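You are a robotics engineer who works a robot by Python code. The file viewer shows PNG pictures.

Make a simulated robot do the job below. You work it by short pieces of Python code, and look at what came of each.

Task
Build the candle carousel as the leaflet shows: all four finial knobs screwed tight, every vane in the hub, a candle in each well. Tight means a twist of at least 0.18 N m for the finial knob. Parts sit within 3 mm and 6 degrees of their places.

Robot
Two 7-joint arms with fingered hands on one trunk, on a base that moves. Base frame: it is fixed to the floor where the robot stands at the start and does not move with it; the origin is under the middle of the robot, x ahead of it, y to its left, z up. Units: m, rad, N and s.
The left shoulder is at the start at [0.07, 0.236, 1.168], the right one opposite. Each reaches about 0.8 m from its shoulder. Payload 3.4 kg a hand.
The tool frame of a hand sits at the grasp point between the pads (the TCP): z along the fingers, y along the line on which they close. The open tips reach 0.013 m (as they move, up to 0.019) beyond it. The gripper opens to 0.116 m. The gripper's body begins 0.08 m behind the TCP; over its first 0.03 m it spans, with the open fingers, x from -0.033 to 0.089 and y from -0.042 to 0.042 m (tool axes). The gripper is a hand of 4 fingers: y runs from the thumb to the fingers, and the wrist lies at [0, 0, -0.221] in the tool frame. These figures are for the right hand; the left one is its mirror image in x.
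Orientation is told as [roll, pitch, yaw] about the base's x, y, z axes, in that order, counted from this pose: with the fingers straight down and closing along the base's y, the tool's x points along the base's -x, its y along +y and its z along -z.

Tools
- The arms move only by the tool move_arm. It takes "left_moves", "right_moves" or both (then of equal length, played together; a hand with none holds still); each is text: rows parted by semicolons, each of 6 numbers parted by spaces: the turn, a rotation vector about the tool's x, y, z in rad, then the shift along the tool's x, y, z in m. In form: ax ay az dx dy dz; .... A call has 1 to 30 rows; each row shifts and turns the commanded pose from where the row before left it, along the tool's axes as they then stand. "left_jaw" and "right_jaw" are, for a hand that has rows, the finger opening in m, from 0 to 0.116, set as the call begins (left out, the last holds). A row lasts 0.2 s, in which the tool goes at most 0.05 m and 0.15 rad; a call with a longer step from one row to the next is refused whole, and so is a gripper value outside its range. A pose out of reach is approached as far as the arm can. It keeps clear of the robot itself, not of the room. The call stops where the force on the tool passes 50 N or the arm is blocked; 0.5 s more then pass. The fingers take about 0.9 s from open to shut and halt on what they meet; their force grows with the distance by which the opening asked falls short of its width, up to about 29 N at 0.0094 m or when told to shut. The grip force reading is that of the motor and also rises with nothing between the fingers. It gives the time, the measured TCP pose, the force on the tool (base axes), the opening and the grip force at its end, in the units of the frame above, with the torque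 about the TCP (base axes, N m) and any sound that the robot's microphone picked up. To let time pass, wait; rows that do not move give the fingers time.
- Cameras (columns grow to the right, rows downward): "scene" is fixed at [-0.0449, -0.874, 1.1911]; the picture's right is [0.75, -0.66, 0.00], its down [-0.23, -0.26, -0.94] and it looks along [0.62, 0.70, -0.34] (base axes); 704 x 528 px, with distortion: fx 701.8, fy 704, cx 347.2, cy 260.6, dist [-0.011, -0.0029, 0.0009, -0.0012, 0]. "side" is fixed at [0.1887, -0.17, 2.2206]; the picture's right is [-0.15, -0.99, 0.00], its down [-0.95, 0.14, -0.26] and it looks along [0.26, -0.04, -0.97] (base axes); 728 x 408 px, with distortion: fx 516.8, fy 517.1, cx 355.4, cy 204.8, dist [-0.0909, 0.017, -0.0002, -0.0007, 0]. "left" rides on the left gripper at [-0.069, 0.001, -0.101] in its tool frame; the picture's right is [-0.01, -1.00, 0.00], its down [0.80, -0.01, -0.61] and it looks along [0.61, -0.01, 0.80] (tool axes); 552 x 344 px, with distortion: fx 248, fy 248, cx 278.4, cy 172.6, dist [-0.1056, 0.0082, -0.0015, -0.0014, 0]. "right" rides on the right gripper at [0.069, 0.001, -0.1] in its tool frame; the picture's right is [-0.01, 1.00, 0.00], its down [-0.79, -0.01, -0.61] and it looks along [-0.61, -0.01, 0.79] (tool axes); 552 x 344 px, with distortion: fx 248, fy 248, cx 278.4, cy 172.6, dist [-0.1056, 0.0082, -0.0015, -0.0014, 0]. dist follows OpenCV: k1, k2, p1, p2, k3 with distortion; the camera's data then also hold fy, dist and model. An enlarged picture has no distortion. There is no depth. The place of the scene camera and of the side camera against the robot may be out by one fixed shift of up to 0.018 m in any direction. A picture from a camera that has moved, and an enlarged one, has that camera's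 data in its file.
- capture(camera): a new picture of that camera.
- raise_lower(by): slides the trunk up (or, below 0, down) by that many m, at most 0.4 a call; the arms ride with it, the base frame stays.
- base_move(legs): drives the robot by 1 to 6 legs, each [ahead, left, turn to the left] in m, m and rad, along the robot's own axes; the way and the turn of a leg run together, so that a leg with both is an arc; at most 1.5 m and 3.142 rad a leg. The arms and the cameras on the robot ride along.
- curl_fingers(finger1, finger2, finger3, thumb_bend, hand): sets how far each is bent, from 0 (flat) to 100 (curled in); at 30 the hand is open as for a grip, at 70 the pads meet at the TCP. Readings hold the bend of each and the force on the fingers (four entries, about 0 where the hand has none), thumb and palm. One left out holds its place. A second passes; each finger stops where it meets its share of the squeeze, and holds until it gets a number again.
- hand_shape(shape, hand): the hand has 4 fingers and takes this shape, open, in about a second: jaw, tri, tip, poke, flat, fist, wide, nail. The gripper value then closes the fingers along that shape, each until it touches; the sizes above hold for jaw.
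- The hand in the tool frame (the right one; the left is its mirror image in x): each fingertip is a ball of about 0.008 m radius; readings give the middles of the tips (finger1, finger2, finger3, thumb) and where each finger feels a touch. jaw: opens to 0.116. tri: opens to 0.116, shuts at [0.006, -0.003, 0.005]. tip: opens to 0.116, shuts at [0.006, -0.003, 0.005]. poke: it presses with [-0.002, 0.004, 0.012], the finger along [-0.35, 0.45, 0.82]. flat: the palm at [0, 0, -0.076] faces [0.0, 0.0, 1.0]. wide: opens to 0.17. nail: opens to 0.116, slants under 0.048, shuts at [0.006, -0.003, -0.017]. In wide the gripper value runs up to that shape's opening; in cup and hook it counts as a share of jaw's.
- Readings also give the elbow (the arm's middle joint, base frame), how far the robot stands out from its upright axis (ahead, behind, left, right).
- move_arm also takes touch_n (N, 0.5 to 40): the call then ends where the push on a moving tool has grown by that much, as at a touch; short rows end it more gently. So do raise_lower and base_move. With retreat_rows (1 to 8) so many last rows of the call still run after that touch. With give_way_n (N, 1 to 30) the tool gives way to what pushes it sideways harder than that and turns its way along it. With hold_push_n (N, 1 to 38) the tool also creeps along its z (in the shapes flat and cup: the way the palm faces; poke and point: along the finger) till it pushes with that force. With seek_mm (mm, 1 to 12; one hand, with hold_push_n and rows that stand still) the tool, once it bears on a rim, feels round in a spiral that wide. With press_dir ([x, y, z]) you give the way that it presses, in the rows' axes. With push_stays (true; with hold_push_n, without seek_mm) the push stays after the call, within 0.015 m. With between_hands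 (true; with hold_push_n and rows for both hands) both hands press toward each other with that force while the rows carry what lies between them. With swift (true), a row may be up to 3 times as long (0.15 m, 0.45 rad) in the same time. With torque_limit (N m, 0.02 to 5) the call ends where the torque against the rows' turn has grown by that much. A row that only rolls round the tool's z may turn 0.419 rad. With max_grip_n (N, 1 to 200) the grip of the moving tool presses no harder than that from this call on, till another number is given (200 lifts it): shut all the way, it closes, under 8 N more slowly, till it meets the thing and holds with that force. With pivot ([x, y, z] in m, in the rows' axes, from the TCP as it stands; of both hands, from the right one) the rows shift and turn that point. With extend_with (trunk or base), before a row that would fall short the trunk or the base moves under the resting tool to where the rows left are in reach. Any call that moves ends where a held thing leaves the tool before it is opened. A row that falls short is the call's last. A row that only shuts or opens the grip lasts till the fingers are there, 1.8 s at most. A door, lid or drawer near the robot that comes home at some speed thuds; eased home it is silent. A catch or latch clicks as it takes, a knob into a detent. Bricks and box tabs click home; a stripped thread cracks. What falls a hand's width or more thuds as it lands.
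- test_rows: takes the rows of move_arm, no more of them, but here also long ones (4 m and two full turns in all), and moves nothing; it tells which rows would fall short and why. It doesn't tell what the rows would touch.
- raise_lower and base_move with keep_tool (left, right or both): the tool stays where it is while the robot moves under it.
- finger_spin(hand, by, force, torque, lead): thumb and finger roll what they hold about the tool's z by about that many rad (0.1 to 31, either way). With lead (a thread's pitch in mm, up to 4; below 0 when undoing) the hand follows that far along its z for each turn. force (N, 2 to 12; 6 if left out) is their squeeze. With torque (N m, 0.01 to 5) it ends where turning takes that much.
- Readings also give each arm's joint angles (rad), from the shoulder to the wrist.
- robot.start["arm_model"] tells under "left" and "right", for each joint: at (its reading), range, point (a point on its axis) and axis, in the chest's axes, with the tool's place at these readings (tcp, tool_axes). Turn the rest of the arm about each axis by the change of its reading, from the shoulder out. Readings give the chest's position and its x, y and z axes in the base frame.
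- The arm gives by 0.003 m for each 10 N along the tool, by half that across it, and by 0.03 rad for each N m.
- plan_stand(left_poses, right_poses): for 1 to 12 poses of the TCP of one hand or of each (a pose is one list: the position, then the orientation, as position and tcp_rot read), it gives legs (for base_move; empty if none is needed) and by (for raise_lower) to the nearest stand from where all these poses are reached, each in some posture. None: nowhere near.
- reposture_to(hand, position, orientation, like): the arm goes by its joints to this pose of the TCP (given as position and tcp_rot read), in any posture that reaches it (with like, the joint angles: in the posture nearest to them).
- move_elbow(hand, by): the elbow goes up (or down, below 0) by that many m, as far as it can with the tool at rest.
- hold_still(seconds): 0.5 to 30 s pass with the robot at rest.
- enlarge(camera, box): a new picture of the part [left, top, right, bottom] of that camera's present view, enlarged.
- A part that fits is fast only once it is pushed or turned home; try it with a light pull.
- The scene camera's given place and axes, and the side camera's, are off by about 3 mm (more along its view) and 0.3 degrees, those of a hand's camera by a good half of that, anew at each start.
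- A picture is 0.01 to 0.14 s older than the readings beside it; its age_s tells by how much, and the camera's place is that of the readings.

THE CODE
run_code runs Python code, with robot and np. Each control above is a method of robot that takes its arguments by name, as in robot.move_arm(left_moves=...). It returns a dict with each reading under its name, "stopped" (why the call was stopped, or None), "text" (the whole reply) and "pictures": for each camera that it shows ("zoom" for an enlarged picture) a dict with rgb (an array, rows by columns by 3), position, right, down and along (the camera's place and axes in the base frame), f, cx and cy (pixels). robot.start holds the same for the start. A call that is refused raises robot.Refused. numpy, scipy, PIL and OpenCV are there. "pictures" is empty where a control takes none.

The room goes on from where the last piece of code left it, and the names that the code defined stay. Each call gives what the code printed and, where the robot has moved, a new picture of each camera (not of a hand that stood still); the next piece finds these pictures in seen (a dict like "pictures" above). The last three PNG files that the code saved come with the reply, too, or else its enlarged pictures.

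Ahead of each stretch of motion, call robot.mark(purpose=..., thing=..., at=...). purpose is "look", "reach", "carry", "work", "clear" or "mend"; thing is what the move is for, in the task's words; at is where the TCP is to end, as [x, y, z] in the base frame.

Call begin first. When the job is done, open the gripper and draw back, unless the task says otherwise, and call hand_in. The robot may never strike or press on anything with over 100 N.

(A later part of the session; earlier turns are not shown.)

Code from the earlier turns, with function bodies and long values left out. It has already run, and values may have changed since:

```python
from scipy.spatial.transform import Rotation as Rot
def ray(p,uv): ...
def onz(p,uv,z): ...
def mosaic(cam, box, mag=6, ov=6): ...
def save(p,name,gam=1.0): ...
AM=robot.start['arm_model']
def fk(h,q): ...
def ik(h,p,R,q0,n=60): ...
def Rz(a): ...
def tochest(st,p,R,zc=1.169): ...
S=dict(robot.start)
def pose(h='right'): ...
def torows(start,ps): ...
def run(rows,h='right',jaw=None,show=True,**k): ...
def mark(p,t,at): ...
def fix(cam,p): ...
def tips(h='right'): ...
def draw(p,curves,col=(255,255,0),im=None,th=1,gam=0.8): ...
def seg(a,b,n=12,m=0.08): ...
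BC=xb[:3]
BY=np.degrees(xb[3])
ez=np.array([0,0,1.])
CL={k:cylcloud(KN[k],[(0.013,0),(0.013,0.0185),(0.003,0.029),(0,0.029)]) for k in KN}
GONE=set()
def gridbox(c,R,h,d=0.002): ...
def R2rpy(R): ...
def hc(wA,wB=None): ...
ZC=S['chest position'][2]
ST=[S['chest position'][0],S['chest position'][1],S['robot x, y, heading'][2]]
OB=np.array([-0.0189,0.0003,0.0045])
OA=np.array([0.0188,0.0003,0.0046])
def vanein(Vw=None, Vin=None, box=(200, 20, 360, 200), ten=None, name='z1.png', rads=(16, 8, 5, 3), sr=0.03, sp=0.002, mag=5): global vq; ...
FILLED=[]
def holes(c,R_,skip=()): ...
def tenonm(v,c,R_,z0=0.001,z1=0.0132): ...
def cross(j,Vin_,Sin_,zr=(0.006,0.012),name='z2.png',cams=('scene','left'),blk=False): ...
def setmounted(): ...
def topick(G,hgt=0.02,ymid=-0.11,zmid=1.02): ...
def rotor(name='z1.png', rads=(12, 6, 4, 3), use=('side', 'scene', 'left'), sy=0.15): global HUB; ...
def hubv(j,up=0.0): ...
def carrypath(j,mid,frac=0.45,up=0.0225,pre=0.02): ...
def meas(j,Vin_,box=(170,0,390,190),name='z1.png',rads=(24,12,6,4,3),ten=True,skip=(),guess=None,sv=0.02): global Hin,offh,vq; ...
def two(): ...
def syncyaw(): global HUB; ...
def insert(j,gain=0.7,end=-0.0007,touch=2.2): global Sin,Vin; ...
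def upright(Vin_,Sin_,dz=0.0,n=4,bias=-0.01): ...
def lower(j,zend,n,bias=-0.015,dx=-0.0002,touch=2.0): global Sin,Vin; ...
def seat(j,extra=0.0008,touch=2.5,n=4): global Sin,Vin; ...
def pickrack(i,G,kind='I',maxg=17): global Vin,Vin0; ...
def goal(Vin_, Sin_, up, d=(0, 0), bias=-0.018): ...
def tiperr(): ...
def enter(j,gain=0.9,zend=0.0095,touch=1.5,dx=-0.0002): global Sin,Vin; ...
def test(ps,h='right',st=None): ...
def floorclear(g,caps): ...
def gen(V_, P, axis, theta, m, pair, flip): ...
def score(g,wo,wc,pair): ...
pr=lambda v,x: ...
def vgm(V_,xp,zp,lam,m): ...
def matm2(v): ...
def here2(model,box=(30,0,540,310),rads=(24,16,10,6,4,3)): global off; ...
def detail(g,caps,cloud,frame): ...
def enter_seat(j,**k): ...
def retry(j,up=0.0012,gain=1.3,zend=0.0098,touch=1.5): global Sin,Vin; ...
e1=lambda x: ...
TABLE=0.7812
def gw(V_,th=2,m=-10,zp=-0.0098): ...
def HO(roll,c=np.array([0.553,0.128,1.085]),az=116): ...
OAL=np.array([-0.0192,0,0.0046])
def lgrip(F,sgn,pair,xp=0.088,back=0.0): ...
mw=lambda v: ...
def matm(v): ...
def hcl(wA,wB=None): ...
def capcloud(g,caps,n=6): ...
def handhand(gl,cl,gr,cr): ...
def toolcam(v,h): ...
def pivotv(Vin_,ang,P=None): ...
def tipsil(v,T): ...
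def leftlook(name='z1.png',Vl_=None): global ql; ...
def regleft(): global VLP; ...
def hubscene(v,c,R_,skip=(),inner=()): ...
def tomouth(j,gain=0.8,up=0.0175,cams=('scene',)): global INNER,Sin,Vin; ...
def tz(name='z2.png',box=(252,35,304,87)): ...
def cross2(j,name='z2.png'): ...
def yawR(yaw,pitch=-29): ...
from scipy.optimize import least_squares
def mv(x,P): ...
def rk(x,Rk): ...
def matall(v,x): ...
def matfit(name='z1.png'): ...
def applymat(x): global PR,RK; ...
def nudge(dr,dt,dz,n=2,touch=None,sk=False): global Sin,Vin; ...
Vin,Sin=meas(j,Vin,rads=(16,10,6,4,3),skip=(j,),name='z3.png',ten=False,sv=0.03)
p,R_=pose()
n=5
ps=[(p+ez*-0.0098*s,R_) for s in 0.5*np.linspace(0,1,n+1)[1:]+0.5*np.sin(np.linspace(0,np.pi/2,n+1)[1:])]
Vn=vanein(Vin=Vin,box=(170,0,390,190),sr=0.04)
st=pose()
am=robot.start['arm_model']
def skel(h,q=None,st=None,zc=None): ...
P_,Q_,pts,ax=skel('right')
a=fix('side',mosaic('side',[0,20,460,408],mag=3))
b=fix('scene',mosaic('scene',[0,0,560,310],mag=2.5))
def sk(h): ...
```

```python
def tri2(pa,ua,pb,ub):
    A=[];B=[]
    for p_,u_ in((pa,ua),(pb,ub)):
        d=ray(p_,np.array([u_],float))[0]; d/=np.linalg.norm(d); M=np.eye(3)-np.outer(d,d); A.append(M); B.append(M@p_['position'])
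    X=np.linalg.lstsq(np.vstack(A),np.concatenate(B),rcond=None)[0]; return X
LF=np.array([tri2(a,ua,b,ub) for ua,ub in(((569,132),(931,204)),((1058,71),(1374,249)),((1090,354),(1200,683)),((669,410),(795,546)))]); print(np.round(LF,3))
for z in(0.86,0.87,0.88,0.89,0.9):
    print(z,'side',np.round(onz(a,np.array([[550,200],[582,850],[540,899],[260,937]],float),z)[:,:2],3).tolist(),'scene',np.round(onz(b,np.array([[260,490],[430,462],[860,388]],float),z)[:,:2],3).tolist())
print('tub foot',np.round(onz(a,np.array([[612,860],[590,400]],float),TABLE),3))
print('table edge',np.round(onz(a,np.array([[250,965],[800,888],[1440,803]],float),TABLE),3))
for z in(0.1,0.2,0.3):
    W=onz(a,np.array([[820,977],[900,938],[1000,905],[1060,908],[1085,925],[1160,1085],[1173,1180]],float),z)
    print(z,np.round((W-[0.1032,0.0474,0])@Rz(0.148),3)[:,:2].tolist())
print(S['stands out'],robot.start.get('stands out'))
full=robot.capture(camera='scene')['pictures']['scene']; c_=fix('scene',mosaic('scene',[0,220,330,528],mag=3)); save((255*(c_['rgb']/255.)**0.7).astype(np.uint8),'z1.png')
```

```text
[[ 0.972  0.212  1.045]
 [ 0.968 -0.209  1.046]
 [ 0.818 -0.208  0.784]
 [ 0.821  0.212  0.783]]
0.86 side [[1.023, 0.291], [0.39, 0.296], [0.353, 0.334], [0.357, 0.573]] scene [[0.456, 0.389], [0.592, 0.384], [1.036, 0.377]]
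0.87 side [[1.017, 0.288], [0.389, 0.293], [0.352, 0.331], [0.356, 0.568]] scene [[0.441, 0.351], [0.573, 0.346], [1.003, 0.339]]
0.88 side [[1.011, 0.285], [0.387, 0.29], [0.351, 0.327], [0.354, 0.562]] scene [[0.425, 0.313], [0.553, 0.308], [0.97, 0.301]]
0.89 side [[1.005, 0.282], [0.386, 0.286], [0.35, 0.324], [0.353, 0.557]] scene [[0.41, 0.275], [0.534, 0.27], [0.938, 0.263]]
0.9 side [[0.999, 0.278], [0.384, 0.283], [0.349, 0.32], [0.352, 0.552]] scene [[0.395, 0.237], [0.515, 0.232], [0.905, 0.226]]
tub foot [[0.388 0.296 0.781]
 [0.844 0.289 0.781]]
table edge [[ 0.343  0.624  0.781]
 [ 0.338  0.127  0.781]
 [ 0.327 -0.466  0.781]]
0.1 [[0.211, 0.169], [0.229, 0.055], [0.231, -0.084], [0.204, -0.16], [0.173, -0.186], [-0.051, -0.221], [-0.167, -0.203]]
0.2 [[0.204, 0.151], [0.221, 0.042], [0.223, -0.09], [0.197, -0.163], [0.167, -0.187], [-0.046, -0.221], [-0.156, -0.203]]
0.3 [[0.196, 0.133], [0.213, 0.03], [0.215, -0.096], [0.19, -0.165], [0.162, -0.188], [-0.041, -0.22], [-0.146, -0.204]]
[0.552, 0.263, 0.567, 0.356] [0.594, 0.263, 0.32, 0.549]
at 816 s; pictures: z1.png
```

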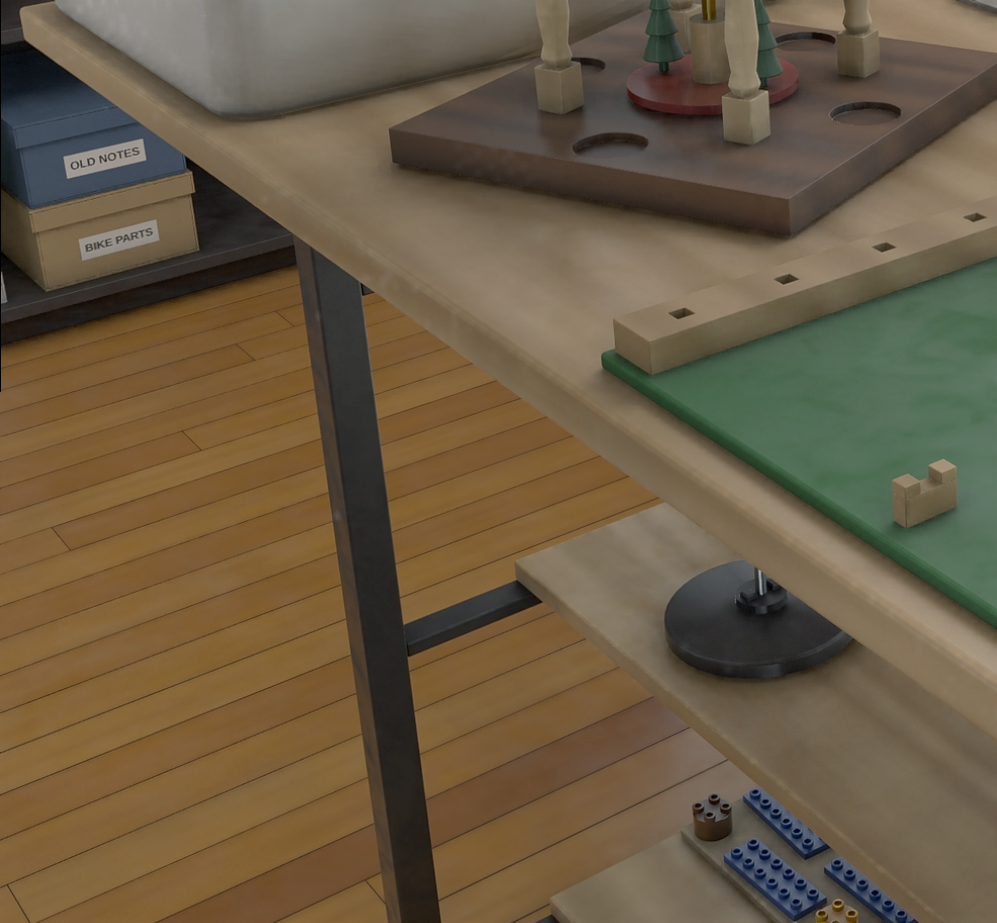

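```python
CL['tub']=np.vstack([gridbox(np.array([0.69,0.445,0.8336]),np.eye(3),[0.345,0.16,0.0525],d=0.006),gridbox(np.array([0.69,0.45,0.91]),np.eye(3),[0.32,0.14,0.04],d=0.012)])
uu,vv=np.meshgrid(np.linspace(0,1,70),np.linspace(0,1,50)); CL['leaf']=LF[3]+uu.reshape(-1,1)*(LF[2]-LF[3])+vv.reshape(-1,1)*(LF[0]-LF[3])
aa,zz=np.meshgrid(np.linspace(0,2*np.pi,60),np.linspace(0,0.07,15)); CL['trees']=BC+np.c_[0.045*np.cos(aa.ravel()),0.045*np.sin(aa.ravel()),zz.ravel()]
print({k:len(v) for k,v in CL.items() if k not in GONE},BC,BY)
BYr=np.radians(BY) if abs(BY)>3.2 else BY
WELL={n:BC+Rz(BYr+k*np.pi/2)@[0.0982,0,0] for k,n in enumerate(['far','left','near','right'])}; WAZ={n:np.degrees(BYr)+90*k for k,n in enumerate(['far','left','near','right'])}
HPIN=0.0122
def cgrasp(c,az,th,pair='A',h=HPIN):
    # c: middle of the candle's bottom; the wrist leans toward azimuth az by th degrees
    l=Rz(np.radians(az))@[1,0,0]; t=np.radians(th); z=-(np.sin(t)*l+np.cos(t)*ez); x=(np.cos(t)*l-np.sin(t)*ez)*(1 if pair=='A' else -1)
    Q=np.c_[x,np.cross(z,x),z]; return np.array(c)+[0,0,h]-Q@(OA if pair=='A' else OB),Q
def hcaps(w=0.05):
    c=hc(w,w); return [k for k in c if abs(k[2]-0.06)>1e-6]+[(np.array([0,0,-0.221]),np.array([0,0,-0.222]),0.05)]
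from scipy.spatial import cKDTree
TREE={}
def trees():
    TREE.clear()
    for n,v in CL.items():
        if n not in GONE: TREE[n]=cKDTree(v)
trees()
def cappts(caps,d=0.006):
    P=[];Rr=[]
    for a_,b_,r_ in caps:
        n=max(2,int(np.linalg.norm(b_-a_)/d)+1); P.append(np.linspace(a_,b_,n)); Rr.append(np.full(n,r_))
    return np.vstack(P),np.concatenate(Rr)
HP_,HR_=cappts(hcaps())
def wclear(P,Rr,skip=(),k=2):
    c={n:(T.query(P)[0]-Rr).min() for n,T in TREE.items() if n not in skip and n not in GONE}
    on=(P[:,0]>0.28); c['table']=(P[on,2]-Rr[on]-TABLE).min() if on.any() else 1
    o=sorted(c,key=c.get)[:k]; return [(n,int(round(1000*c[n]))) for n in o]
def hclear(g,skip=('base',),k=2): return wclear(g[0]+HP_@g[1].T,HR_,skip,k)
for n in('far','left','near','right'):
    print('==',n)
    for pair in 'AB':
        for th in(35,42,50,58,66):
            row=[]
            for d in(-75,-60,-45,-30,0,30,45,60,75):
                g=cgrasp(WELL[n]-[0,0,0.003],WAZ[n]+d,th,pair); P=g[0]+HP_@g[1].T; m=P[:,2]>0.83
                c=wclear(P[m],HR_[m],(),1)[0]; row.append(f'{c[1]:4d}{c[0][:4]:4s}')
            print(pair,th,' '.join(row))
```

```text
{'cA': 336, 'cB': 336, 'cC': 336, 'cD': 336, 'cr0': 134, 'cr2': 134, 'rack': 7984, 'base': 9198, 'deck': 3344, 'knobs': 384, 'pillars': 2680, 'shaftup': 152, 'hubup': 420, 'm5': 842, 'm4': 842, 'm3': 842, 'prack': 5778, 'm1': 842, 'm2': 842, 'm0': 842, 'tub': 22188, 'leaf': 3500, 'trees': 900} [0.5636 0.1073 0.8007] 23.93829177659308
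== far
A 35   -9tree   -6pill   -3pill   -1pill    4pill   -2pill   -3pill   -7pill   -9tree
A 42   -8pill   -9pill   -1pill   -4pill    7pill   -5pill   -1pill   -9pill   -8pill
A 50  -10pill   -9pill   -1pill   -3pill   10pill  -12tub   -27tub   -30tub   -30tub 
A 58  -10pill  -10pill   -6pill    3pill   12pill  -34tub   -43tub   -43tub   -44tub 
A 66  -10pill   -6pill   -5pill   -9leaf    8leaf  -45tub   -32tub   -34tub   -33tub 
B 35   -9tree   -6pill   -4pill   -1pill    4pill   -1pill   -3pill   -6pill   -9tree
B 42   -8pill   -9pill   -1pill   -5pill    7pill   -4pill    0pill   -9pill   -8tree
B 50  -10pill   -9pill   -2pill   -3pill   10pill  -12tub   -26tub   -30tub   -30tub 
B 58  -10pill  -10pill   -6pill    3pill   12pill  -33tub   -43tub   -43tub   -44tub 
B 66  -11pill   -7pill   -5pill   -9leaf    8leaf  -45tub   -32tub   -34tub   -33tub 
== left
A 35   -8tree  -18tub   -19tub   -19tub   -18tub    -2pill   -3pill   -7pill   -9tree
A 42   -8tree  -19tub   -26tub   -30tub   -24tub    -5pill    0pill   -9pill   -9tree
A 50  -27tub   -35tub   -36tub   -38tub   -39tub   -23tub    -2pill   -9pill  -11pill
A 58  -43tub   -43tub   -44tub   -43tub   -42tub   -41tub    -6pill  -10pill  -10pill
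A 66  -36tub   -38tub   -38tub   -38tub   -38tub   -41tub   -13tub    -6pill  -10pill
B 35   -8tree   -6pill  -15tub   -19tub   -13tub    -1pill   -2pill   -6pill   -9tree
B 42   -8tree  -16tub   -25tub   -30tub   -24tub    -4pill    0pill   -8pill   -8tree
B 50  -27tub   -34tub   -37tub   -39tub   -38tub   -24tub    -1pill   -9pill  -11pill
B 58  -43tub   -43tub   -44tub   -42tub   -43tub   -41tub    -5pill   -9pill  -10pill
B 66  -36tub   -38tub   -38tub   -38tub   -38tub   -41tub   -13tub    -6pill   -9pill
== near
A 35   -9tree   -7pill   -3pill   -1pill    4pill   -1pill   -3pill   -6pill   -9tree
A 42   -8tree   -9pill    0pill   -5pill    7pill   -4pill    0pill   -8pill   -9tree
A 50  -10pill   -9pill   -2pill   -2pill   10pill   -2pill   -1pill   -9pill  -11pill
A 58  -10pill  -10pill   -6pill    3pill   13pill    4pill   -6pill  -10pill  -11pill
A 66  -10pill   -6pill   -4pill    7pill   15pill    7pill   -5pill   -6pill  -10pill
B 35   -9tree   -7pill   -3pill   -2pill    4pill    0pill   -3pill   -6pill   -9tree
B 42   -9tree   -9pill   -1pill   -5pill    7pill   -3pill    0pill   -8pill   -8tree
B 50  -10pill   -9pill   -2pill   -3pill   10pill   -2pill   -1pill   -9pill  -11pill
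B 58  -10pill  -10pill   -7pill    3pill   12pill    4pill   -5pill   -9pill  -11pill
B 66  -10pill   -7pill   -5pill    6pill   15pill    7pill   -4pill   -5pill   -9pill
== right
A 35   -9tree   -7pill   -3pill   -1pill    4pill   -1pill   -3pill   -6pill   -9tree
A 42   -8pill   -9pill   -1pill   -5pill    7pill   -4pill   -1pill   -9pill   -8tree
A 50  -10pill   -9pill   -2pill   -3pill   10pill   -3pill   -1pill   -9pill  -10pill
A 58  -10pill  -10pill   -6pill    3pill   12pill    3pill   -6pill  -10pill  -10pill
A 66  -10pill   -6pill   -5pill    6pill   15pill    6pill   -5pill   -6pill  -10pill
B 35   -9tree   -7pill   -4pill   -2pill    3pill    0pill   -3pill   -6pill   -9tree
B 42   -9pill   -9pill   -1pill   -5pill    7pill   -4pill    0pill   -8pill   -8pill
B 50  -10pill   -9pill   -2pill   -4pill    9pill   -2pill   -1pill   -9pill  -11pill
B 58  -10pill  -10pill   -7pill    2pill   12pill    3pill   -5pill   -9pill  -11pill
B 66  -11pill   -7pill   -6pill    6pill   14pill    7pill   -5pill   -6pill  -10pill
at 816 s; pictures: none, as the robot has not moved
```

```python
def hcaps(wg=0.045,wf=0.002,pair='A'):
    c=hc(wg,wf) if pair=='A' else hc(wf,wg); return [k for k in c if abs(k[2]-0.06)>1e-6]+[(np.array([0,0,-0.221]),np.array([0,0,-0.222]),0.05)]
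HPP={p_:cappts(hcaps(pair=p_)) for p_ in 'AB'}
for k,c in enumerate(hcaps()): print(k,np.round(1000*c[0]),np.round(1000*c[1]),c[2])
Pl=(CL['pillars']-BC)@Rz(BYr); m=(Pl[:,0]>0)&(Pl[:,1]>0)
for z0 in np.arange(0,0.125,0.01):
    mm=m&(abs(Pl[:,2]-z0)<0.005)
    if mm.any(): print(round(z0,3),np.round(1000*Pl[mm,:2].min(0)),np.round(1000*Pl[mm,:2].max(0)))
for n in('far','left'):
    print('==',n,list(range(-70,71,10)))
    for pair in 'AB':
        for th in(28,32,36,42,48,54):
            row=[]
            for d in range(-70,71,10):
                g=cgrasp(WELL[n]-[0,0,0.003],WAZ[n]+d,th,pair); P=g[0]+HPP[pair][0]@g[1].T; m=P[:,2]>0.825
                c=wclear(P[m],HPP[pair][1][m],(),1)[0]; row.append(f'{c[1]:4d}{c[0][:2]:2s}')
            print(pair,th,' '.join(row))
fr=(BC,Rz(BYr))
for d,th in((-45,42),(-30,42),(0,42),(-60,42),(-45,32)):
    print(d,th,detail(cgrasp(WELL['far']-[0,0,0.003],WAZ['far']+d,th,'A'),hcaps(),CL['pillars'],fr))
```

```text
0 [ 19. -30. -73.] [ 19. -52. -34.] 0.0115
1 [ 19. -52. -34.] [ 19. -41. -14.] 0.0095
2 [ 19. -41. -14.] [ 19. -30.   5.] 0.0087
3 [ 19.  30. -73.] [ 19.  52. -34.] 0.0115
4 [ 19.  52. -34.] [ 19.  41. -14.] 0.0095
5 [ 19.  41. -14.] [19. 30.  5.] 0.0087
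6 [-19. -30. -73.] [-19. -38. -29.] 0.0115
7 [-19. -38. -29.] [-19. -24. -12.] 0.0095
8 [-19. -24. -12.] [-19.  -9.   5.] 0.0087
9 [-19.  30. -73.] [-19.  38. -29.] 0.0115
10 [-19.  38. -29.] [-19.  24. -12.] 0.0095
11 [-19.  24. -12.] [-19.   9.   5.] 0.0087
12 [-17. -30. -93.] [-17.  30. -93.] 0.018
13 [ 17. -30. -93.] [ 17.  30. -93.] 0.018
14 [   0.    0. -115.] [   0.    0. -190.] 0.04
15 [  30.    0. -110.] [  74.    0. -108.] 0.021
16 [ -45.    0. -100.] [ -45.    0. -120.] 0.022
17 [   0.    0. -221.] [   0.    0. -222.] 0.05
0.0 [52. 52.] [68. 68.]
0.01 [52. 52.] [68. 68.]
0.02 [52. 52.] [68. 68.]
0.03 [52. 52.] [68. 68.]
0.04 [52. 52.] [68. 68.]
0.05 [52. 52.] [68. 68.]
0.06 [52. 52.] [68. 68.]
0.07 [52. 52.] [68. 68.]
0.08 [52. 52.] [68. 68.]
0.09 [52. 52.] [68. 68.]
0.1 [52. 52.] [68. 68.]
0.11 [52. 52.] [68. 68.]
0.12 [52. 52.] [68. 68.]
== far [-70, -60, -50, -40, -30, -20, -10, 0, 10, 20, 30, 40, 50, 60, 70]
A 28  -20m0  -12m0   -6pi   -3de   -4de   -4de   -5de   -5de   -5de   -4de   -4de   -3de   -7pi  -11m1  -20m1
A 32   -8m0   -5de   -7pi    1pi    4de    4de    4de    4de    4de    4de    3de    1pi   -7pi   -5de   -8de
A 36   -5de   -6pi   -7pi    2pi   11de   10pi   10pi   12pi    9pi    9pi   11de    2pi   -7pi   -7pi   -5de
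A 42   -7pi   -8pi   -5pi    5pi   12pi   10pi   12pi   16pi   12pi   10pi   11pi    5pi   -5pi   -8pi   -8pi
A 48   -9pi   -9pi   -3pi    7pi   11pi   12pi   16pi   17ba   15pi   10tu   -5tu  -16tu  -22tu  -24tu  -23tu
A 54   -9pi  -10pi   -1pi    9pi   11pi   15pi   18ba   18ba   17tu   -6tu  -25tu  -38tu  -41tu  -41tu  -40tu
B 28  -21m0  -12m0   -7pi   -2pi   -1de   -1de   -2de   -2de   -2de   -1de   -1de   -1pi   -6pi  -11m1  -20m1
B 32   -8m0   -5de   -7pi    0pi    4de    4de    4de    4de    4de    4de    5de    1pi   -7pi   -5de   -8de
B 36   -5de   -6pi   -7pi    2pi   10de   10pi    9pi    9de    9de   10de   10de    3pi   -7pi   -6pi   -5de
B 42   -8pi   -8pi   -5pi    4pi   11pi   10pi   12pi   16pi   12pi   10pi   12pi    5pi   -5pi   -8pi   -7pi
B 48   -9pi   -9pi   -4pi    6pi   10pi   11pi   15pi   17ba   16pi   11tu   -5tu  -16tu  -21tu  -24tu  -23tu
B 54   -9pi  -10pi   -2pi    8pi   11pi   14pi   18ba   18ba   18tu   -6tu  -25tu  -38tu  -41tu  -41tu  -39tu
== left [-70, -60, -50, -40, -30, -20, -10, 0, 10, 20, 30, 40, 50, 60, 70]
A 28   -9de  -14tu  -18tu  -19tu  -19tu  -18tu  -19tu  -20tu  -16tu   -6tu   -4de   -3de   -6pi   -8de   -9de
A 32   -8de  -18tu  -18tu  -19tu  -18tu  -17tu  -20tu  -18tu  -18tu   -9tu    4de    1pi   -7pi   -5de   -8de
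A 36  -10tu  -18tu  -18tu  -18tu  -18tu  -18tu  -19tu  -20tu  -19tu  -13tu    2tu    3pi   -6pi   -7pi   -5de
A 42  -14tu  -19tu  -22tu  -28tu  -30tu  -31tu  -27tu  -24tu  -18tu  -16tu   -1tu    5pi   -4pi   -8pi   -7pi
A 48  -25tu  -33tu  -36tu  -35tu  -37tu  -39tu  -38tu  -34tu  -33tu  -25tu  -17tu    1tu   -3pi  -10pi   -9pi
A 54  -40tu  -42tu  -41tu  -41tu  -41tu  -41tu  -40tu  -41tu  -41tu  -42tu  -35tu  -12tu   -1pi  -10pi   -9pi
B 28   -9de   -8de   -6pi   -4tu   -6tu   -6tu   -4tu   -2de   -1de   -1de   -1de    0pi   -6pi   -8de   -9de
B 32   -8de   -5de   -7pi  -11tu  -14tu  -14tu  -12tu   -8tu   -2tu    4de    5de    1pi   -6pi   -4de   -8de
B 36   -5de   -7tu  -14tu  -18tu  -19tu  -19tu  -18tu  -15tu   -9tu    0tu   10de    3pi   -6pi   -6pi   -5de
B 42   -7pi  -16tu  -22tu  -27tu  -30tu  -30tu  -28tu  -24tu  -19tu   -8tu    2tu    5pi   -4pi   -7pi   -7pi
B 48  -25tu  -32tu  -35tu  -35tu  -38tu  -38tu  -37tu  -34tu  -33tu  -25tu  -17tu    1tu   -2pi   -9pi   -9pi
B 54  -40tu  -42tu  -41tu  -41tu  -41tu  -41tu  -40tu  -41tu  -41tu  -42tu  -36tu  -12tu   -1pi  -10pi   -9pi
-45 42 [(np.float64(-0.1), 3, np.float64(1.0), [68.6, -56.3, 36.3]), (np.float64(1.6), 4, np.float64(0.17), [68.6, -52.3, 36.3]), (np.float64(8.5), 5, np.float64(0.0), [68.6, -52.3, 24.3])]
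-30 42 [(np.float64(11.8), 9, np.float64(0.98), [68.6, -52.3, 60.3]), (np.float64(13.1), 4, np.float64(0.88), [68.6, -52.3, 24.3]), (np.float64(13.8), 10, np.float64(0.0), [68.6, -52.3, 60.3])]
0 42 [(np.float64(16.3), 6, np.float64(1.0), [68.2, 52.0, 60.3]), (np.float64(16.5), 9, np.float64(1.0), [68.6, -52.3, 60.3]), (np.float64(18.0), 7, np.float64(0.22), [68.2, 52.0, 56.3])]
-60 42 [(np.float64(-8.6), 3, np.float64(0.9), [68.6, -52.3, 40.3]), (np.float64(-5.0), 4, np.float64(0.0), [64.6, -52.3, 36.3]), (np.float64(5.6), 12, np.float64(1.0), [68.6, -52.3, 104.3])]
-45 32 [(np.float64(-3.8), 3, np.float64(1.0), [68.6, -52.3, 40.3]), (np.float64(-1.8), 4, np.float64(0.01), [68.6, -52.3, 40.3]), (np.float64(9.2), 5, np.float64(0.0), [68.6, -52.3, 24.3])]
at 816 s; pictures: none, as the robot has not moved
```

```python
def armcaps(q,st,zc,h='right'):
    P_,Q_,p,ax=skel(h,q,st,zc); d=p[5]-p[4]; d/=np.linalg.norm(d)
    return [(p[1],p[3],0.055),(p[3]-0.025*ax[3],p[3]+0.025*ax[3],0.055),(p[3],p[4],0.045),(p[4],p[5]-0.02*d,0.04),(p[5]-0.02*ax[5],p[5]+0.02*ax[5],0.043)]
def aclear(q,st,zc,k=1,h='right'): return wclear(*cappts(armcaps(q,st,zc,h),0.012),k=k)
LO,HI=np.array(AM['right']['range']).T
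def sols(g,st,zc,n=60,seed=0):
    rng=np.random.default_rng(seed); pc,Rc=tochest(st,g[0],g[1],zc); out=[]
    for i in range(n):
        q,e=ik('right',pc,Rc,LO+(HI-LO)*rng.random(7),n=70)
        if e<1e-3: out.append(q)
    return out
def wsd(g,st,zc): return np.linalg.norm(g[0]-0.221*g[1][:,2]-(np.array([st[0],st[1],zc])+Rz(st[2])@[0.068,-0.234,0]))
def show(g,st,zc,n=60):
    Sx=sols(g,st,zc,n); print('  wrist-shoulder',round(wsd(g,st,zc),3),'solutions',len(Sx)); seen_=[]
    for q in sorted(Sx,key=lambda q:(q[5]>0,q[2])):
        if any(np.abs(q-s).max()<0.3 for s in seen_): continue
        seen_.append(q); print('    ',np.round(q,2),'elbow',np.round(skel('right',q,st,zc)[2][3],2),aclear(q,st,zc))
ST=[0.1018,0.0522,0.148]
for n,d,th,pr_ in(('right',0,40,'B'),('right',-25,40,'B'),('near',0,40,'B'),('near',25,40,'B'),('left',31,37,'B'),('right',0,40,'A'),('near',0,40,'A')):
    g=cgrasp(WELL[n]-[0,0,0.003],WAZ[n]+d,th,pr_); print(n,d,th,pr_,np.round(g[0],3),np.round(np.degrees(R2rpy(g[1])))); show(g,ST,1.29,40)
```

```text
right 0 40 B [0.598 0.028 0.825] [  0.  40. -66.]
  wrist-shoulder 0.544 solutions 15
     [ 1.28  0.38 -2.23  0.9   2.81 -0.89 -0.43] elbow [ 0.46 -0.21  1.2 ] [('m5', 48)]
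     [ 1.16  0.44 -1.94  0.9   2.48 -0.94 -0.31] elbow [ 0.45 -0.23  1.18] [('m5', 47)]
     [ 0.75  0.4  -1.    0.9   1.62 -1.25 -0.13] elbow [ 0.4  -0.23  1.11] [('m5', 46)]
     [ 0.64  0.31 -0.69  0.9   1.34 -1.37 -0.14] elbow [ 0.39 -0.21  1.09] [('m5', 46)]
     [ 0.53 -0.04  0.08  0.9   0.59 -1.65 -0.33] elbow [ 0.36 -0.14  1.07] [('m5', 47)]
     [ 1.36 -0.31  2.48  0.9  -1.59 -1.26 -1.01] elbow [ 0.45 -0.07  1.21] [('m5', 48)]
     [ 1.34  0.33 -2.39  0.9  -0.13  0.87  2.63] elbow [ 0.46 -0.2   1.21] [('m5', 49)]
     [ 1.14  0.45 -1.89  0.9  -0.71  0.95  2.85] elbow [ 0.45 -0.23  1.18] [('m5', 47)]
     [ 0.52 -0.01  0.01  0.9  -2.49  1.63  2.83] elbow [ 0.36 -0.14  1.07] [('m5', 47)]
     [ 1.37 -0.3   2.49  0.9   1.54  1.25  2.13] elbow [ 0.45 -0.07  1.21] [('m5', 48)]
right -25 40 B [0.603 0.029 0.825] [  0.  40. -91.]
  wrist-shoulder 0.498 solutions 17
     [ 1.33  0.56 -2.25  1.27  2.81 -0.42 -0.12] elbow [ 0.45 -0.26  1.22] [('m5', 46)]
     [ 0.89  0.68 -1.5   1.27  1.9  -0.67  0.35] elbow [ 0.4  -0.29  1.15] [('m5', 47)]
     [ 0.49  0.53 -0.81  1.27  1.39 -0.99  0.38] elbow [ 0.35 -0.27  1.08] [('m5', 48)]
     [ 0.36  0.38 -0.51  1.27  1.16 -1.16  0.32] elbow [ 0.33 -0.24  1.06] [('m5', 47)]
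     [ 0.27 -0.09  0.12  1.27  0.58 -1.49  0.03] elbow [ 0.3  -0.13  1.04] [('m5', 46)]
     [ 1.45  0.45 -2.49  1.27  0.17  0.41  2.69] elbow [ 0.46 -0.24  1.24] [('m5', 48)]
     [ 1.36  0.54 -2.3   1.27 -0.23  0.41  2.95] elbow [ 0.46 -0.26  1.22] [('m5', 46)]
     [ 1.14  0.65 -1.9   1.27 -0.86  0.51 -2.95] elbow [ 0.43 -0.28  1.18] [('m5', 46)]
     [ 0.69  0.64 -1.17  1.27 -1.5   0.81 -2.75] elbow [ 0.38 -0.29  1.12] [('m5', 48)]
     [ 0.31  0.26 -0.34  1.27 -2.13  1.26 -2.88] elbow [ 0.32 -0.22  1.04] [('m5', 47)]
near 0 40 B [0.484 0.072 0.825] [   0.   40. -156.]
  wrist-shoulder 0.379 solutions 12
     [ 1.04  0.46 -2.11  1.92  0.01 -1.19 -2.87] elbow [ 0.43 -0.24  1.15] [('m3', 64)]
     [ 0.51  0.59 -1.54  1.92 -0.16 -1.16  2.95] elbow [ 0.34 -0.28  1.08] [('m3', 67)]
     [-0.38  0.07 -0.57  1.92 -0.38 -0.89  1.94] elbow [ 0.13 -0.18  1.03] [('m4', 75)]
     [-0.58 -0.35 -0.31  1.92 -0.35 -0.74  1.4 ] elbow [ 0.07 -0.09  1.06] [('m3', 74)]
     [-0.12  0.36 -0.87  1.91  2.81  1.02 -0.79] elbow [ 0.2  -0.25  1.03] [('m4', 71)]
     [-0.58 -0.35 -0.31  1.91  2.79  0.74 -1.73] elbow [ 0.07 -0.09  1.06] [('m3', 74)]
near 25 40 B [0.481 0.076 0.825] [  -0.   40. -131.]
  wrist-shoulder 0.375 solutions 10
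     [ 1.39  0.38 -2.48  1.94 -0.11 -0.8  -2.75] elbow [ 0.47 -0.22  1.22] [('m4', 54)]
     [ 0.99  0.67 -2.01  1.94 -0.03 -0.77  2.95] elbow [ 0.41 -0.29  1.16] [('m4', 48)]
     [-0.35  0.13 -0.44  1.94  0.17 -0.89  1.24] elbow [ 0.14 -0.2   1.03] [('m4', 64)]
     [-0.5  -0.35 -0.15  1.94  0.15 -0.97  0.69] elbow [ 0.09 -0.09  1.05] [('m4', 59)]
left 31 37 B [0.534 0.19  0.825] [  0.  37. 145.]
  wrist-shoulder 0.568 solutions 0
right 0 40 A [0.599 0.028 0.825] [ -0. -40. 114.]
  wrist-shoulder 0.545 solutions 16
     [ 1.27  0.39 -2.2   0.89  2.78 -0.9   2.72] elbow [ 0.46 -0.21  1.2 ] [('m5', 48)]
     [ 0.59 -0.24  0.5   0.89  0.14 -1.71  2.63] elbow [ 0.36 -0.09  1.08] [('m4', 48)]
     [ 1.36 -0.3   2.48  0.89 -1.6  -1.26  2.13] elbow [ 0.45 -0.07  1.21] [('m5', 48)]
     [ 1.37  0.29 -2.52  0.89  0.02  0.87 -0.58] elbow [ 0.47 -0.19  1.22] [('m5', 50)]
     [ 1.07  0.46 -1.74  0.89 -0.86  1.   -0.24] elbow [ 0.44 -0.23  1.16] [('m5', 47)]
     [ 0.73  0.39 -0.94  0.89 -1.57  1.27 -0.13] elbow [ 0.4  -0.22  1.11] [('m5', 46)]
     [ 0.56  0.16 -0.33  0.89 -2.13  1.51 -0.2 ] elbow [ 0.37 -0.18  1.07] [('m5', 47)]
     [ 0.54 -0.13  0.26  0.89 -2.74  1.68 -0.4 ] elbow [ 0.36 -0.12  1.07] [('m5', 48)]
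     [ 1.36 -0.31  2.47  0.89  1.56  1.26 -1.01] elbow [ 0.45 -0.07  1.21] [('m5', 47)]
near 0 40 A [0.484 0.072 0.825] [  0. -40.  24.]
  wrist-shoulder 0.379 solutions 11
     [ 1.4   0.14 -2.51  1.92  0.18 -1.15  0.74] elbow [ 0.47 -0.15  1.22] [('m3', 66)]
     [ 1.08  0.44 -2.16  1.92  0.03 -1.19  0.32] elbow [ 0.44 -0.23  1.16] [('m3', 64)]
     [ 0.36  0.57 -1.38  1.92 -0.2  -1.13 -0.32] elbow [ 0.31 -0.28  1.06] [('m3', 69)]
     [-0.42 -0.   -0.52  1.92 -0.38 -0.87 -1.29] elbow [ 0.11 -0.17  1.03] [('m4', 76)]
     [-0.58 -0.35 -0.31  1.92 -0.35 -0.74 -1.74] elbow [ 0.07 -0.09  1.06] [('m3', 74)]
     [-0.13  0.36 -0.86  1.92  2.81  1.02  2.34] elbow [ 0.2  -0.25  1.03] [('m4', 71)]
     [-0.39  0.06 -0.56  1.92  2.76  0.89  1.93] elbow [ 0.12 -0.18  1.03] [('m4', 75)]
at 816 s; pictures: none, as the robot has not moved
```

```python
def family(g,st,zc,q0=(1.3,0.5,-1.9,1.6,-1.8,1.2,0.0)):
    # postures of the usual branch, by the shoulder roll
    pc,Rc=tochest(st,g[0],g[1],zc); out=[]
    for q3 in np.arange(-2.45,-0.3,0.3):
        best=None
        for q7 in(-2,0,2):
            def f(x):
                q=np.r_[x[:2],q3,x[2:]]; P,Q,_,_=fk('right',q); return np.r_[P-pc,0.25*Rot.from_matrix(Rc@Q.T).as_rotvec()]
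            x0=np.r_[q0[:2],q0[3:6],q7]
            s=least_squares(f,x0,bounds=([-1.15,-0.4,0.04,-4.5,0.0,-6],[2.96,2.56,2.51,1.0,2.6,6]),max_nfev=40)
            if s.cost<1e-7: best=np.r_[s.x[:2],q3,s.x[2:]]; best[6]=(best[6]+np.pi)%(2*np.pi)-np.pi; break
        if best is not None: out.append(best)
    return out
def showf(g,st,zc):
    print('  zc',zc,'wrist-shoulder',round(wsd(g,st,zc),3))
    for q in family(g,st,zc): print('    ',np.round(q,2),'elbow',np.round(skel('right',q,st,zc)[2][3],2),aclear(q,st,zc),'' if ((q>LO+0.05)&(q<HI-0.05)).all() else 'LIMIT')
for n,d,th in(('near',0,38),('near',-25,38),('left',31,37),('right',-10,38)):
    g=cgrasp(WELL[n]-[0,0,0.003],WAZ[n]+d,th,'B'); print(n,d,th,np.round(np.degrees(R2rpy(g[1]))))
    for zc in(1.22,1.16): showf(g,ST,zc)
```

```text
near 0 38 [   0.   38. -156.]
  zc 1.22 wrist-shoulder 0.329
     [ 1.63  0.19 -2.45  2.14 -2.78  1.15  0.68] elbow [ 0.48 -0.16  1.21] [('m3', 58)] 
     [ 1.3   0.47 -2.15  2.14 -2.9   1.26  0.29] elbow [ 0.46 -0.24  1.14] [('m3', 57)] LIMIT
     [ 0.98  0.6  -1.85  2.14 -3.    1.32  0.01] elbow [ 0.42 -0.27  1.08] [('m3', 58)] LIMIT
     [ 0.67  0.63 -1.55  2.13 -3.1   1.34 -0.23] elbow [ 0.37 -0.29  1.03] [('m3', 61)] LIMIT
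     [ 0.35  0.59 -1.25  2.13 -3.2   1.33 -0.48] elbow [ 0.31 -0.28  1.  ] [('m4', 64)] LIMIT
     [ 0.03  0.44 -0.95  2.13 -3.32  1.3  -0.77] elbow [ 0.24 -0.26  0.96] [('m4', 64)] LIMIT
     [-0.3   0.13 -0.65  2.13 -3.46  1.2  -1.19] elbow [ 0.15 -0.2   0.95] [('m4', 68)] LIMIT
  zc 1.16 wrist-shoulder 0.292
     [ 1.91  0.13 -2.45  2.29 -2.61  1.08  0.77] elbow [ 0.47 -0.15  1.23] [('m3', 59)] 
     [ 1.52  0.47 -2.15  2.29 -2.72  1.3   0.32] elbow [ 0.47 -0.23  1.13] [('m3', 57)] 
     [ 1.17  0.61 -1.85  2.29 -2.83  1.41  0.03] elbow [ 0.44 -0.27  1.06] [('m3', 58)] LIMIT
     [ 0.82  0.65 -1.55  2.29 -2.95  1.47 -0.22] elbow [ 0.4  -0.29  1.  ] [('m3', 60)] LIMIT
     [ 0.48  0.6  -1.25  2.29 -3.08  1.51 -0.47] elbow [ 0.34 -0.28  0.95] [('m4', 64)] LIMIT
     [ 0.13  0.44 -0.95  2.29 -3.24  1.5  -0.79] elbow [ 0.27 -0.26  0.91] [('m4', 65)] LIMIT
     [-0.28  0.05 -0.65  2.29 -3.47  1.39 -1.29] elbow [ 0.15 -0.17  0.89] [('m4', 69)] LIMIT
near -25 38 [  0.  38. 179.]
  zc 1.22 wrist-shoulder 0.357
     [ 1.7  -0.09 -2.45  2.01 -2.37  1.26  1.07] elbow [ 0.46 -0.09  1.23] [('m3', 43)] 
     [ 1.33  0.24 -2.15  2.01 -2.65  1.53  0.7 ] elbow [ 0.47 -0.17  1.14] [('m3', 39)] 
     [ 0.99  0.39 -1.85  2.01 -2.89  1.65  0.39] elbow [ 0.43 -0.22  1.07] [('m3', 38)] LIMIT
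     [ 0.66  0.43 -1.55  2.01 -3.13  1.69  0.11] elbow [ 0.37 -0.23  1.02] [('m3', 39)] LIMIT
     [ 0.33  0.38 -1.25  2.01 -3.37  1.66 -0.17] elbow [ 0.31 -0.23  0.97] [('m3', 42)] LIMIT
     [-0.02  0.21 -0.95  2.01 -3.63  1.54 -0.48] elbow [ 0.22 -0.2   0.95] [('m3', 46)] LIMIT
     [-0.39 -0.17 -0.65  2.01 -3.92  1.25 -0.88] elbow [ 0.11 -0.12  0.97] [('m3', 53)] LIMIT
  zc 1.16 wrist-shoulder 0.323
     [ 2.09 -0.26 -2.45  2.16 -2.14  1.04  1.19] elbow [ 0.42 -0.05  1.27] [('m3', 45)] 
     [ 1.58  0.21 -2.15  2.16 -2.43  1.53  0.76] elbow [ 0.48 -0.16  1.15] [('m3', 40)] 
     [ 1.19  0.39 -1.85  2.16 -2.7   1.73  0.45] elbow [ 0.45 -0.21  1.05] [('m3', 38)] 
     [ 0.81  0.43 -1.55  2.16 -2.97  1.83  0.14] elbow [ 0.4  -0.23  0.98] [('m3', 39)] LIMIT
     [ 0.44  0.37 -1.25  2.16 -3.26  1.84 -0.19] elbow [ 0.33 -0.23  0.93] [('m3', 42)] LIMIT
     [ 0.04  0.17 -0.95  2.16 -3.6   1.72 -0.58] elbow [ 0.24 -0.19  0.89] [('m3', 47)] LIMIT
     [-0.53 -0.4  -0.65  2.16 -4.05  1.25 -1.14] elbow [ 0.08 -0.06  0.94] [('m3', 56)] LIMIT
left 31 37 [  0.  37. 145.]
  zc 1.22 wrist-shoulder 0.536
     [ 1.12 -0.35 -1.85  0.98 -2.38  1.65  0.69] elbow [ 0.4  -0.02  1.11] [('m3', -8)] LIMIT
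     [ 0.9  -0.32 -1.55  0.98 -2.79  1.75  0.53] elbow [ 0.38 -0.03  1.07] [('m3', -13)] 
     [ 0.68 -0.36 -1.25  0.98 -3.21  1.78  0.34] elbow [ 0.35 -0.03  1.03] [('m3', 8)] LIMIT
  zc 1.16 wrist-shoulder 0.514
     [ 1.31 -0.31 -1.85  1.16 -2.2   1.73  0.74] elbow [ 0.43 -0.03  1.09] [('m3', -19)] 
     [ 1.04 -0.28 -1.55  1.16 -2.64  1.89  0.56] elbow [ 0.41 -0.04  1.03] [('m3', -26)] 
     [ 0.77 -0.32 -1.25  1.16 -3.12  1.95  0.31] elbow [ 0.37 -0.03  0.99] [('m3', 4)] LIMIT
right -10 38 [  0.  38. -76.]
  zc 1.22 wrist-shoulder 0.487
     [ 1.62  0.49 -2.45  1.34 -0.2   0.63  2.9 ] elbow [ 0.47 -0.25  1.21] [('m5', 39)] 
     [ 1.46  0.62 -2.15  1.34 -0.63  0.7  -3.13] elbow [ 0.46 -0.27  1.18] [('m5', 39)] LIMIT
     [ 1.28  0.68 -1.85  1.34 -0.94  0.8  -2.98] elbow [ 0.44 -0.29  1.15] [('m5', 39)] LIMIT
     [ 1.09  0.7  -1.55  1.34 -1.18  0.92 -2.9 ] elbow [ 0.43 -0.29  1.12] [('m5', 39)] 
     [ 0.89  0.68 -1.25  1.34 -1.4   1.05 -2.85] elbow [ 0.41 -0.29  1.08] [('m5', 40)] 
     [ 0.71  0.6  -0.95  1.34 -1.6   1.2  -2.84] elbow [ 0.39 -0.28  1.05] [('m5', 40)] 
     [ 0.55  0.47 -0.65  1.34 -1.83  1.37 -2.86] elbow [ 0.37 -0.26  1.02] [('m5', 39)] 
     [ 0.44  0.28 -0.35  1.34 -2.1   1.56 -2.94] elbow [ 0.35 -0.21  0.99] [('m5', 39)] 
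  zc 1.16 wrist-shoulder 0.463
     [ 1.79  0.56 -2.45  1.49 -0.29  0.66  3.04] elbow [ 0.46 -0.26  1.19] [('m5', 39)] LIMIT
     [ 1.61  0.69 -2.15  1.49 -0.69  0.75 -3.  ] elbow [ 0.45 -0.29  1.16] [('m5', 39)] LIMIT
     [ 1.41  0.76 -1.85  1.49 -0.96  0.86 -2.86] elbow [ 0.44 -0.31  1.12] [('m5', 39)] 
     [ 1.2   0.78 -1.55  1.49 -1.18  0.98 -2.77] elbow [ 0.43 -0.31  1.08] [('m5', 40)] 
     [ 0.99  0.76 -1.25  1.49 -1.37  1.11 -2.73] elbow [ 0.41 -0.31  1.05] [('m5', 40)] 
     [ 0.79  0.68 -0.95  1.49 -1.56  1.27 -2.71] elbow [ 0.4  -0.3   1.01] [('m5', 41)] 
     [ 0.61  0.54 -0.65  1.49 -1.77  1.45 -2.73] elbow [ 0.38 -0.27  0.98] [('m5', 40)] 
     [ 0.49  0.32 -0.35  1.49 -2.04  1.66 -2.8 ] elbow [ 0.36 -0.23  0.94] [('m5', 40)]
at 816 s; pictures: none, as the robot has not moved
```

```python
P0,Q0,pt0,ax0=fk('right',np.zeros(7)); print(np.round(pt0,3),np.round(ax0,3),np.round(P0,3),np.round(Q0,2))
Lu=np.linalg.norm(pt0[3]-pt0[1]); Lf=np.linalg.norm(pt0[5]-pt0[3]); print(Lu,Lf)
Sh0=pt0[1].copy(); AX0=np.round(ax0); Q0r=np.round(Q0)
def srs(g,st,zc,psi):
    # joints (J6>0 branch, unwrapped J5) for elbow angles psi (0: elbow straight out to the right of the shoulder-wrist line, + up)
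    pc,Rc=tochest(st,g[0],g[1],zc); W=pc-0.2215*Rc[:,2]; d=W-Sh0; D=np.linalg.norm(d)
    if D>Lu+Lf-0.008 or D<0.2: return None
    d/=D; a_=(Lu*Lu-Lf*Lf+D*D)/(2*D); hh=np.sqrt(Lu*Lu-a_*a_); e1=np.cross(d,ez); e1/=np.linalg.norm(e1); e2=np.cross(e1,d)
    E=Sh0+a_*d+hh*(np.cos(psi)[:,None]*e1+np.sin(psi)[:,None]*e2); U=(E-Sh0)/Lu; F=(W-E)/Lf
    q4=np.arccos((U*F).sum(1)); N=np.cross(U,F); N/=np.linalg.norm(N,axis=1)[:,None]
    u0=np.round((pt0[3]-pt0[1])/Lu); n0=AX0[3]; B0=np.c_[u0,n0,np.cross(u0,n0)]
    R3=np.stack([U,N,np.cross(U,N)],2)@B0.T
    q123=Rot.from_matrix(R3).as_davenport(AX0[:3],'intrinsic')
    alt=np.c_[q123[:,0]+np.pi,np.pi-q123[:,1],q123[:,2]+np.pi]; alt=(alt+np.pi)%(2*np.pi)-np.pi
    R4=R3@Rot.from_rotvec(q4[:,None]*AX0[3]).as_matrix(); Rw=R4.transpose(0,2,1)@Rc@Q0r.T
    w=Rot.from_matrix(Rw).as_davenport(AX0[4:],'intrinsic'); neg=w[:,1]<0; w[neg]=w[neg]*[1,-1,1]+[np.pi,0,np.pi]
    w[:,0]=(w[:,0]+5.5)%(2*np.pi)-5.5; w[:,2]=(w[:,2]+np.pi)%(2*np.pi)-np.pi
    A=Rz(st[2]); o=np.array([st[0],st[1],zc])
    return np.c_[q123,q4,w],o+E@A.T,o+A@W,o+A@Sh0
g=cgrasp(WELL['near']-[0,0,0.003],WAZ['near']-25,38,'B'); out=srs(g,ST,1.22,np.radians([-40,-20,0,20,40])); print(np.round(out[0],2),np.round(out[1],2))
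for q in out[0]: print(np.round(1000*(skel('right',q,ST,1.22)[0]-g[0]),1))
q=np.array(S['right_joint angles']); o=srs(pose(),ST,S['chest position'][2],np.radians(np.arange(-20,50,10.))); print(q,np.round(o[0],2))
```

```text
[[ 0.068 -0.168  0.   ]
 [ 0.068 -0.235  0.001]
 [ 0.068 -0.235 -0.081]
 [ 0.097 -0.235 -0.273]
 [ 0.068 -0.235 -0.37 ]
 [ 0.069 -0.235 -0.576]
 [ 0.069 -0.235 -0.631]] [[ 0.    -1.     0.001]
 [-1.    -0.    -0.002]
 [ 0.002 -0.001 -1.   ]
 [ 0.    -1.     0.001]
 [ 0.002 -0.001 -1.   ]
 [-0.    -1.     0.001]
 [ 0.002 -0.001 -1.   ]] [ 0.069 -0.235 -0.798] [[ 0.  1.  0.]
 [ 1. -0. -0.]
 [-0.  0. -1.]]
0.2749192078479062 0.3048644695121726
[[ 0.63  0.33 -1.52  1.82 -3.16  1.59  0.08]
 [ 0.93  0.3  -1.81  1.82 -2.92  1.57  0.34]
 [ 1.21  0.19 -2.08  1.82 -2.7   1.48  0.59]
 [ 1.45  0.03 -2.3   1.82 -2.5   1.35  0.81]
 [ 1.64 -0.19 -2.48  1.82 -2.33  1.17  1.02]] [[ 0.37 -0.23  1.01]
 [ 0.42 -0.22  1.06]
 [ 0.46 -0.18  1.13]
 [ 0.47 -0.14  1.19]
 [ 0.46 -0.08  1.24]]
[ 19.8  26.5 -27.7]
[ 20.5  26.7 -27.1]
[ 21.   27.1 -26.3]
[ 21.2  27.6 -25.6]
[ 21.1  28.3 -25. ]
[ 1.794  0.319 -1.878  1.789 -1.941  1.323 -2.951] [[ 1.26  0.24 -1.31  1.58 -2.39  1.65  2.99]
 [ 1.39  0.26 -1.46  1.58 -2.26  1.57  3.07]
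 [ 1.52  0.27 -1.61  1.58 -2.13  1.47  3.14]
 [ 1.66  0.25 -1.76  1.58 -2.01  1.37 -3.09]
 [ 1.79  0.22 -1.91  1.58 -1.89  1.26 -3.04]
 [ 1.91  0.17 -2.05  1.58 -1.77  1.15 -3.01]
 [ 2.02  0.1  -2.18  1.58 -1.65  1.03 -2.99]]
at 816 s; pictures: none, as the robot has not moved
```

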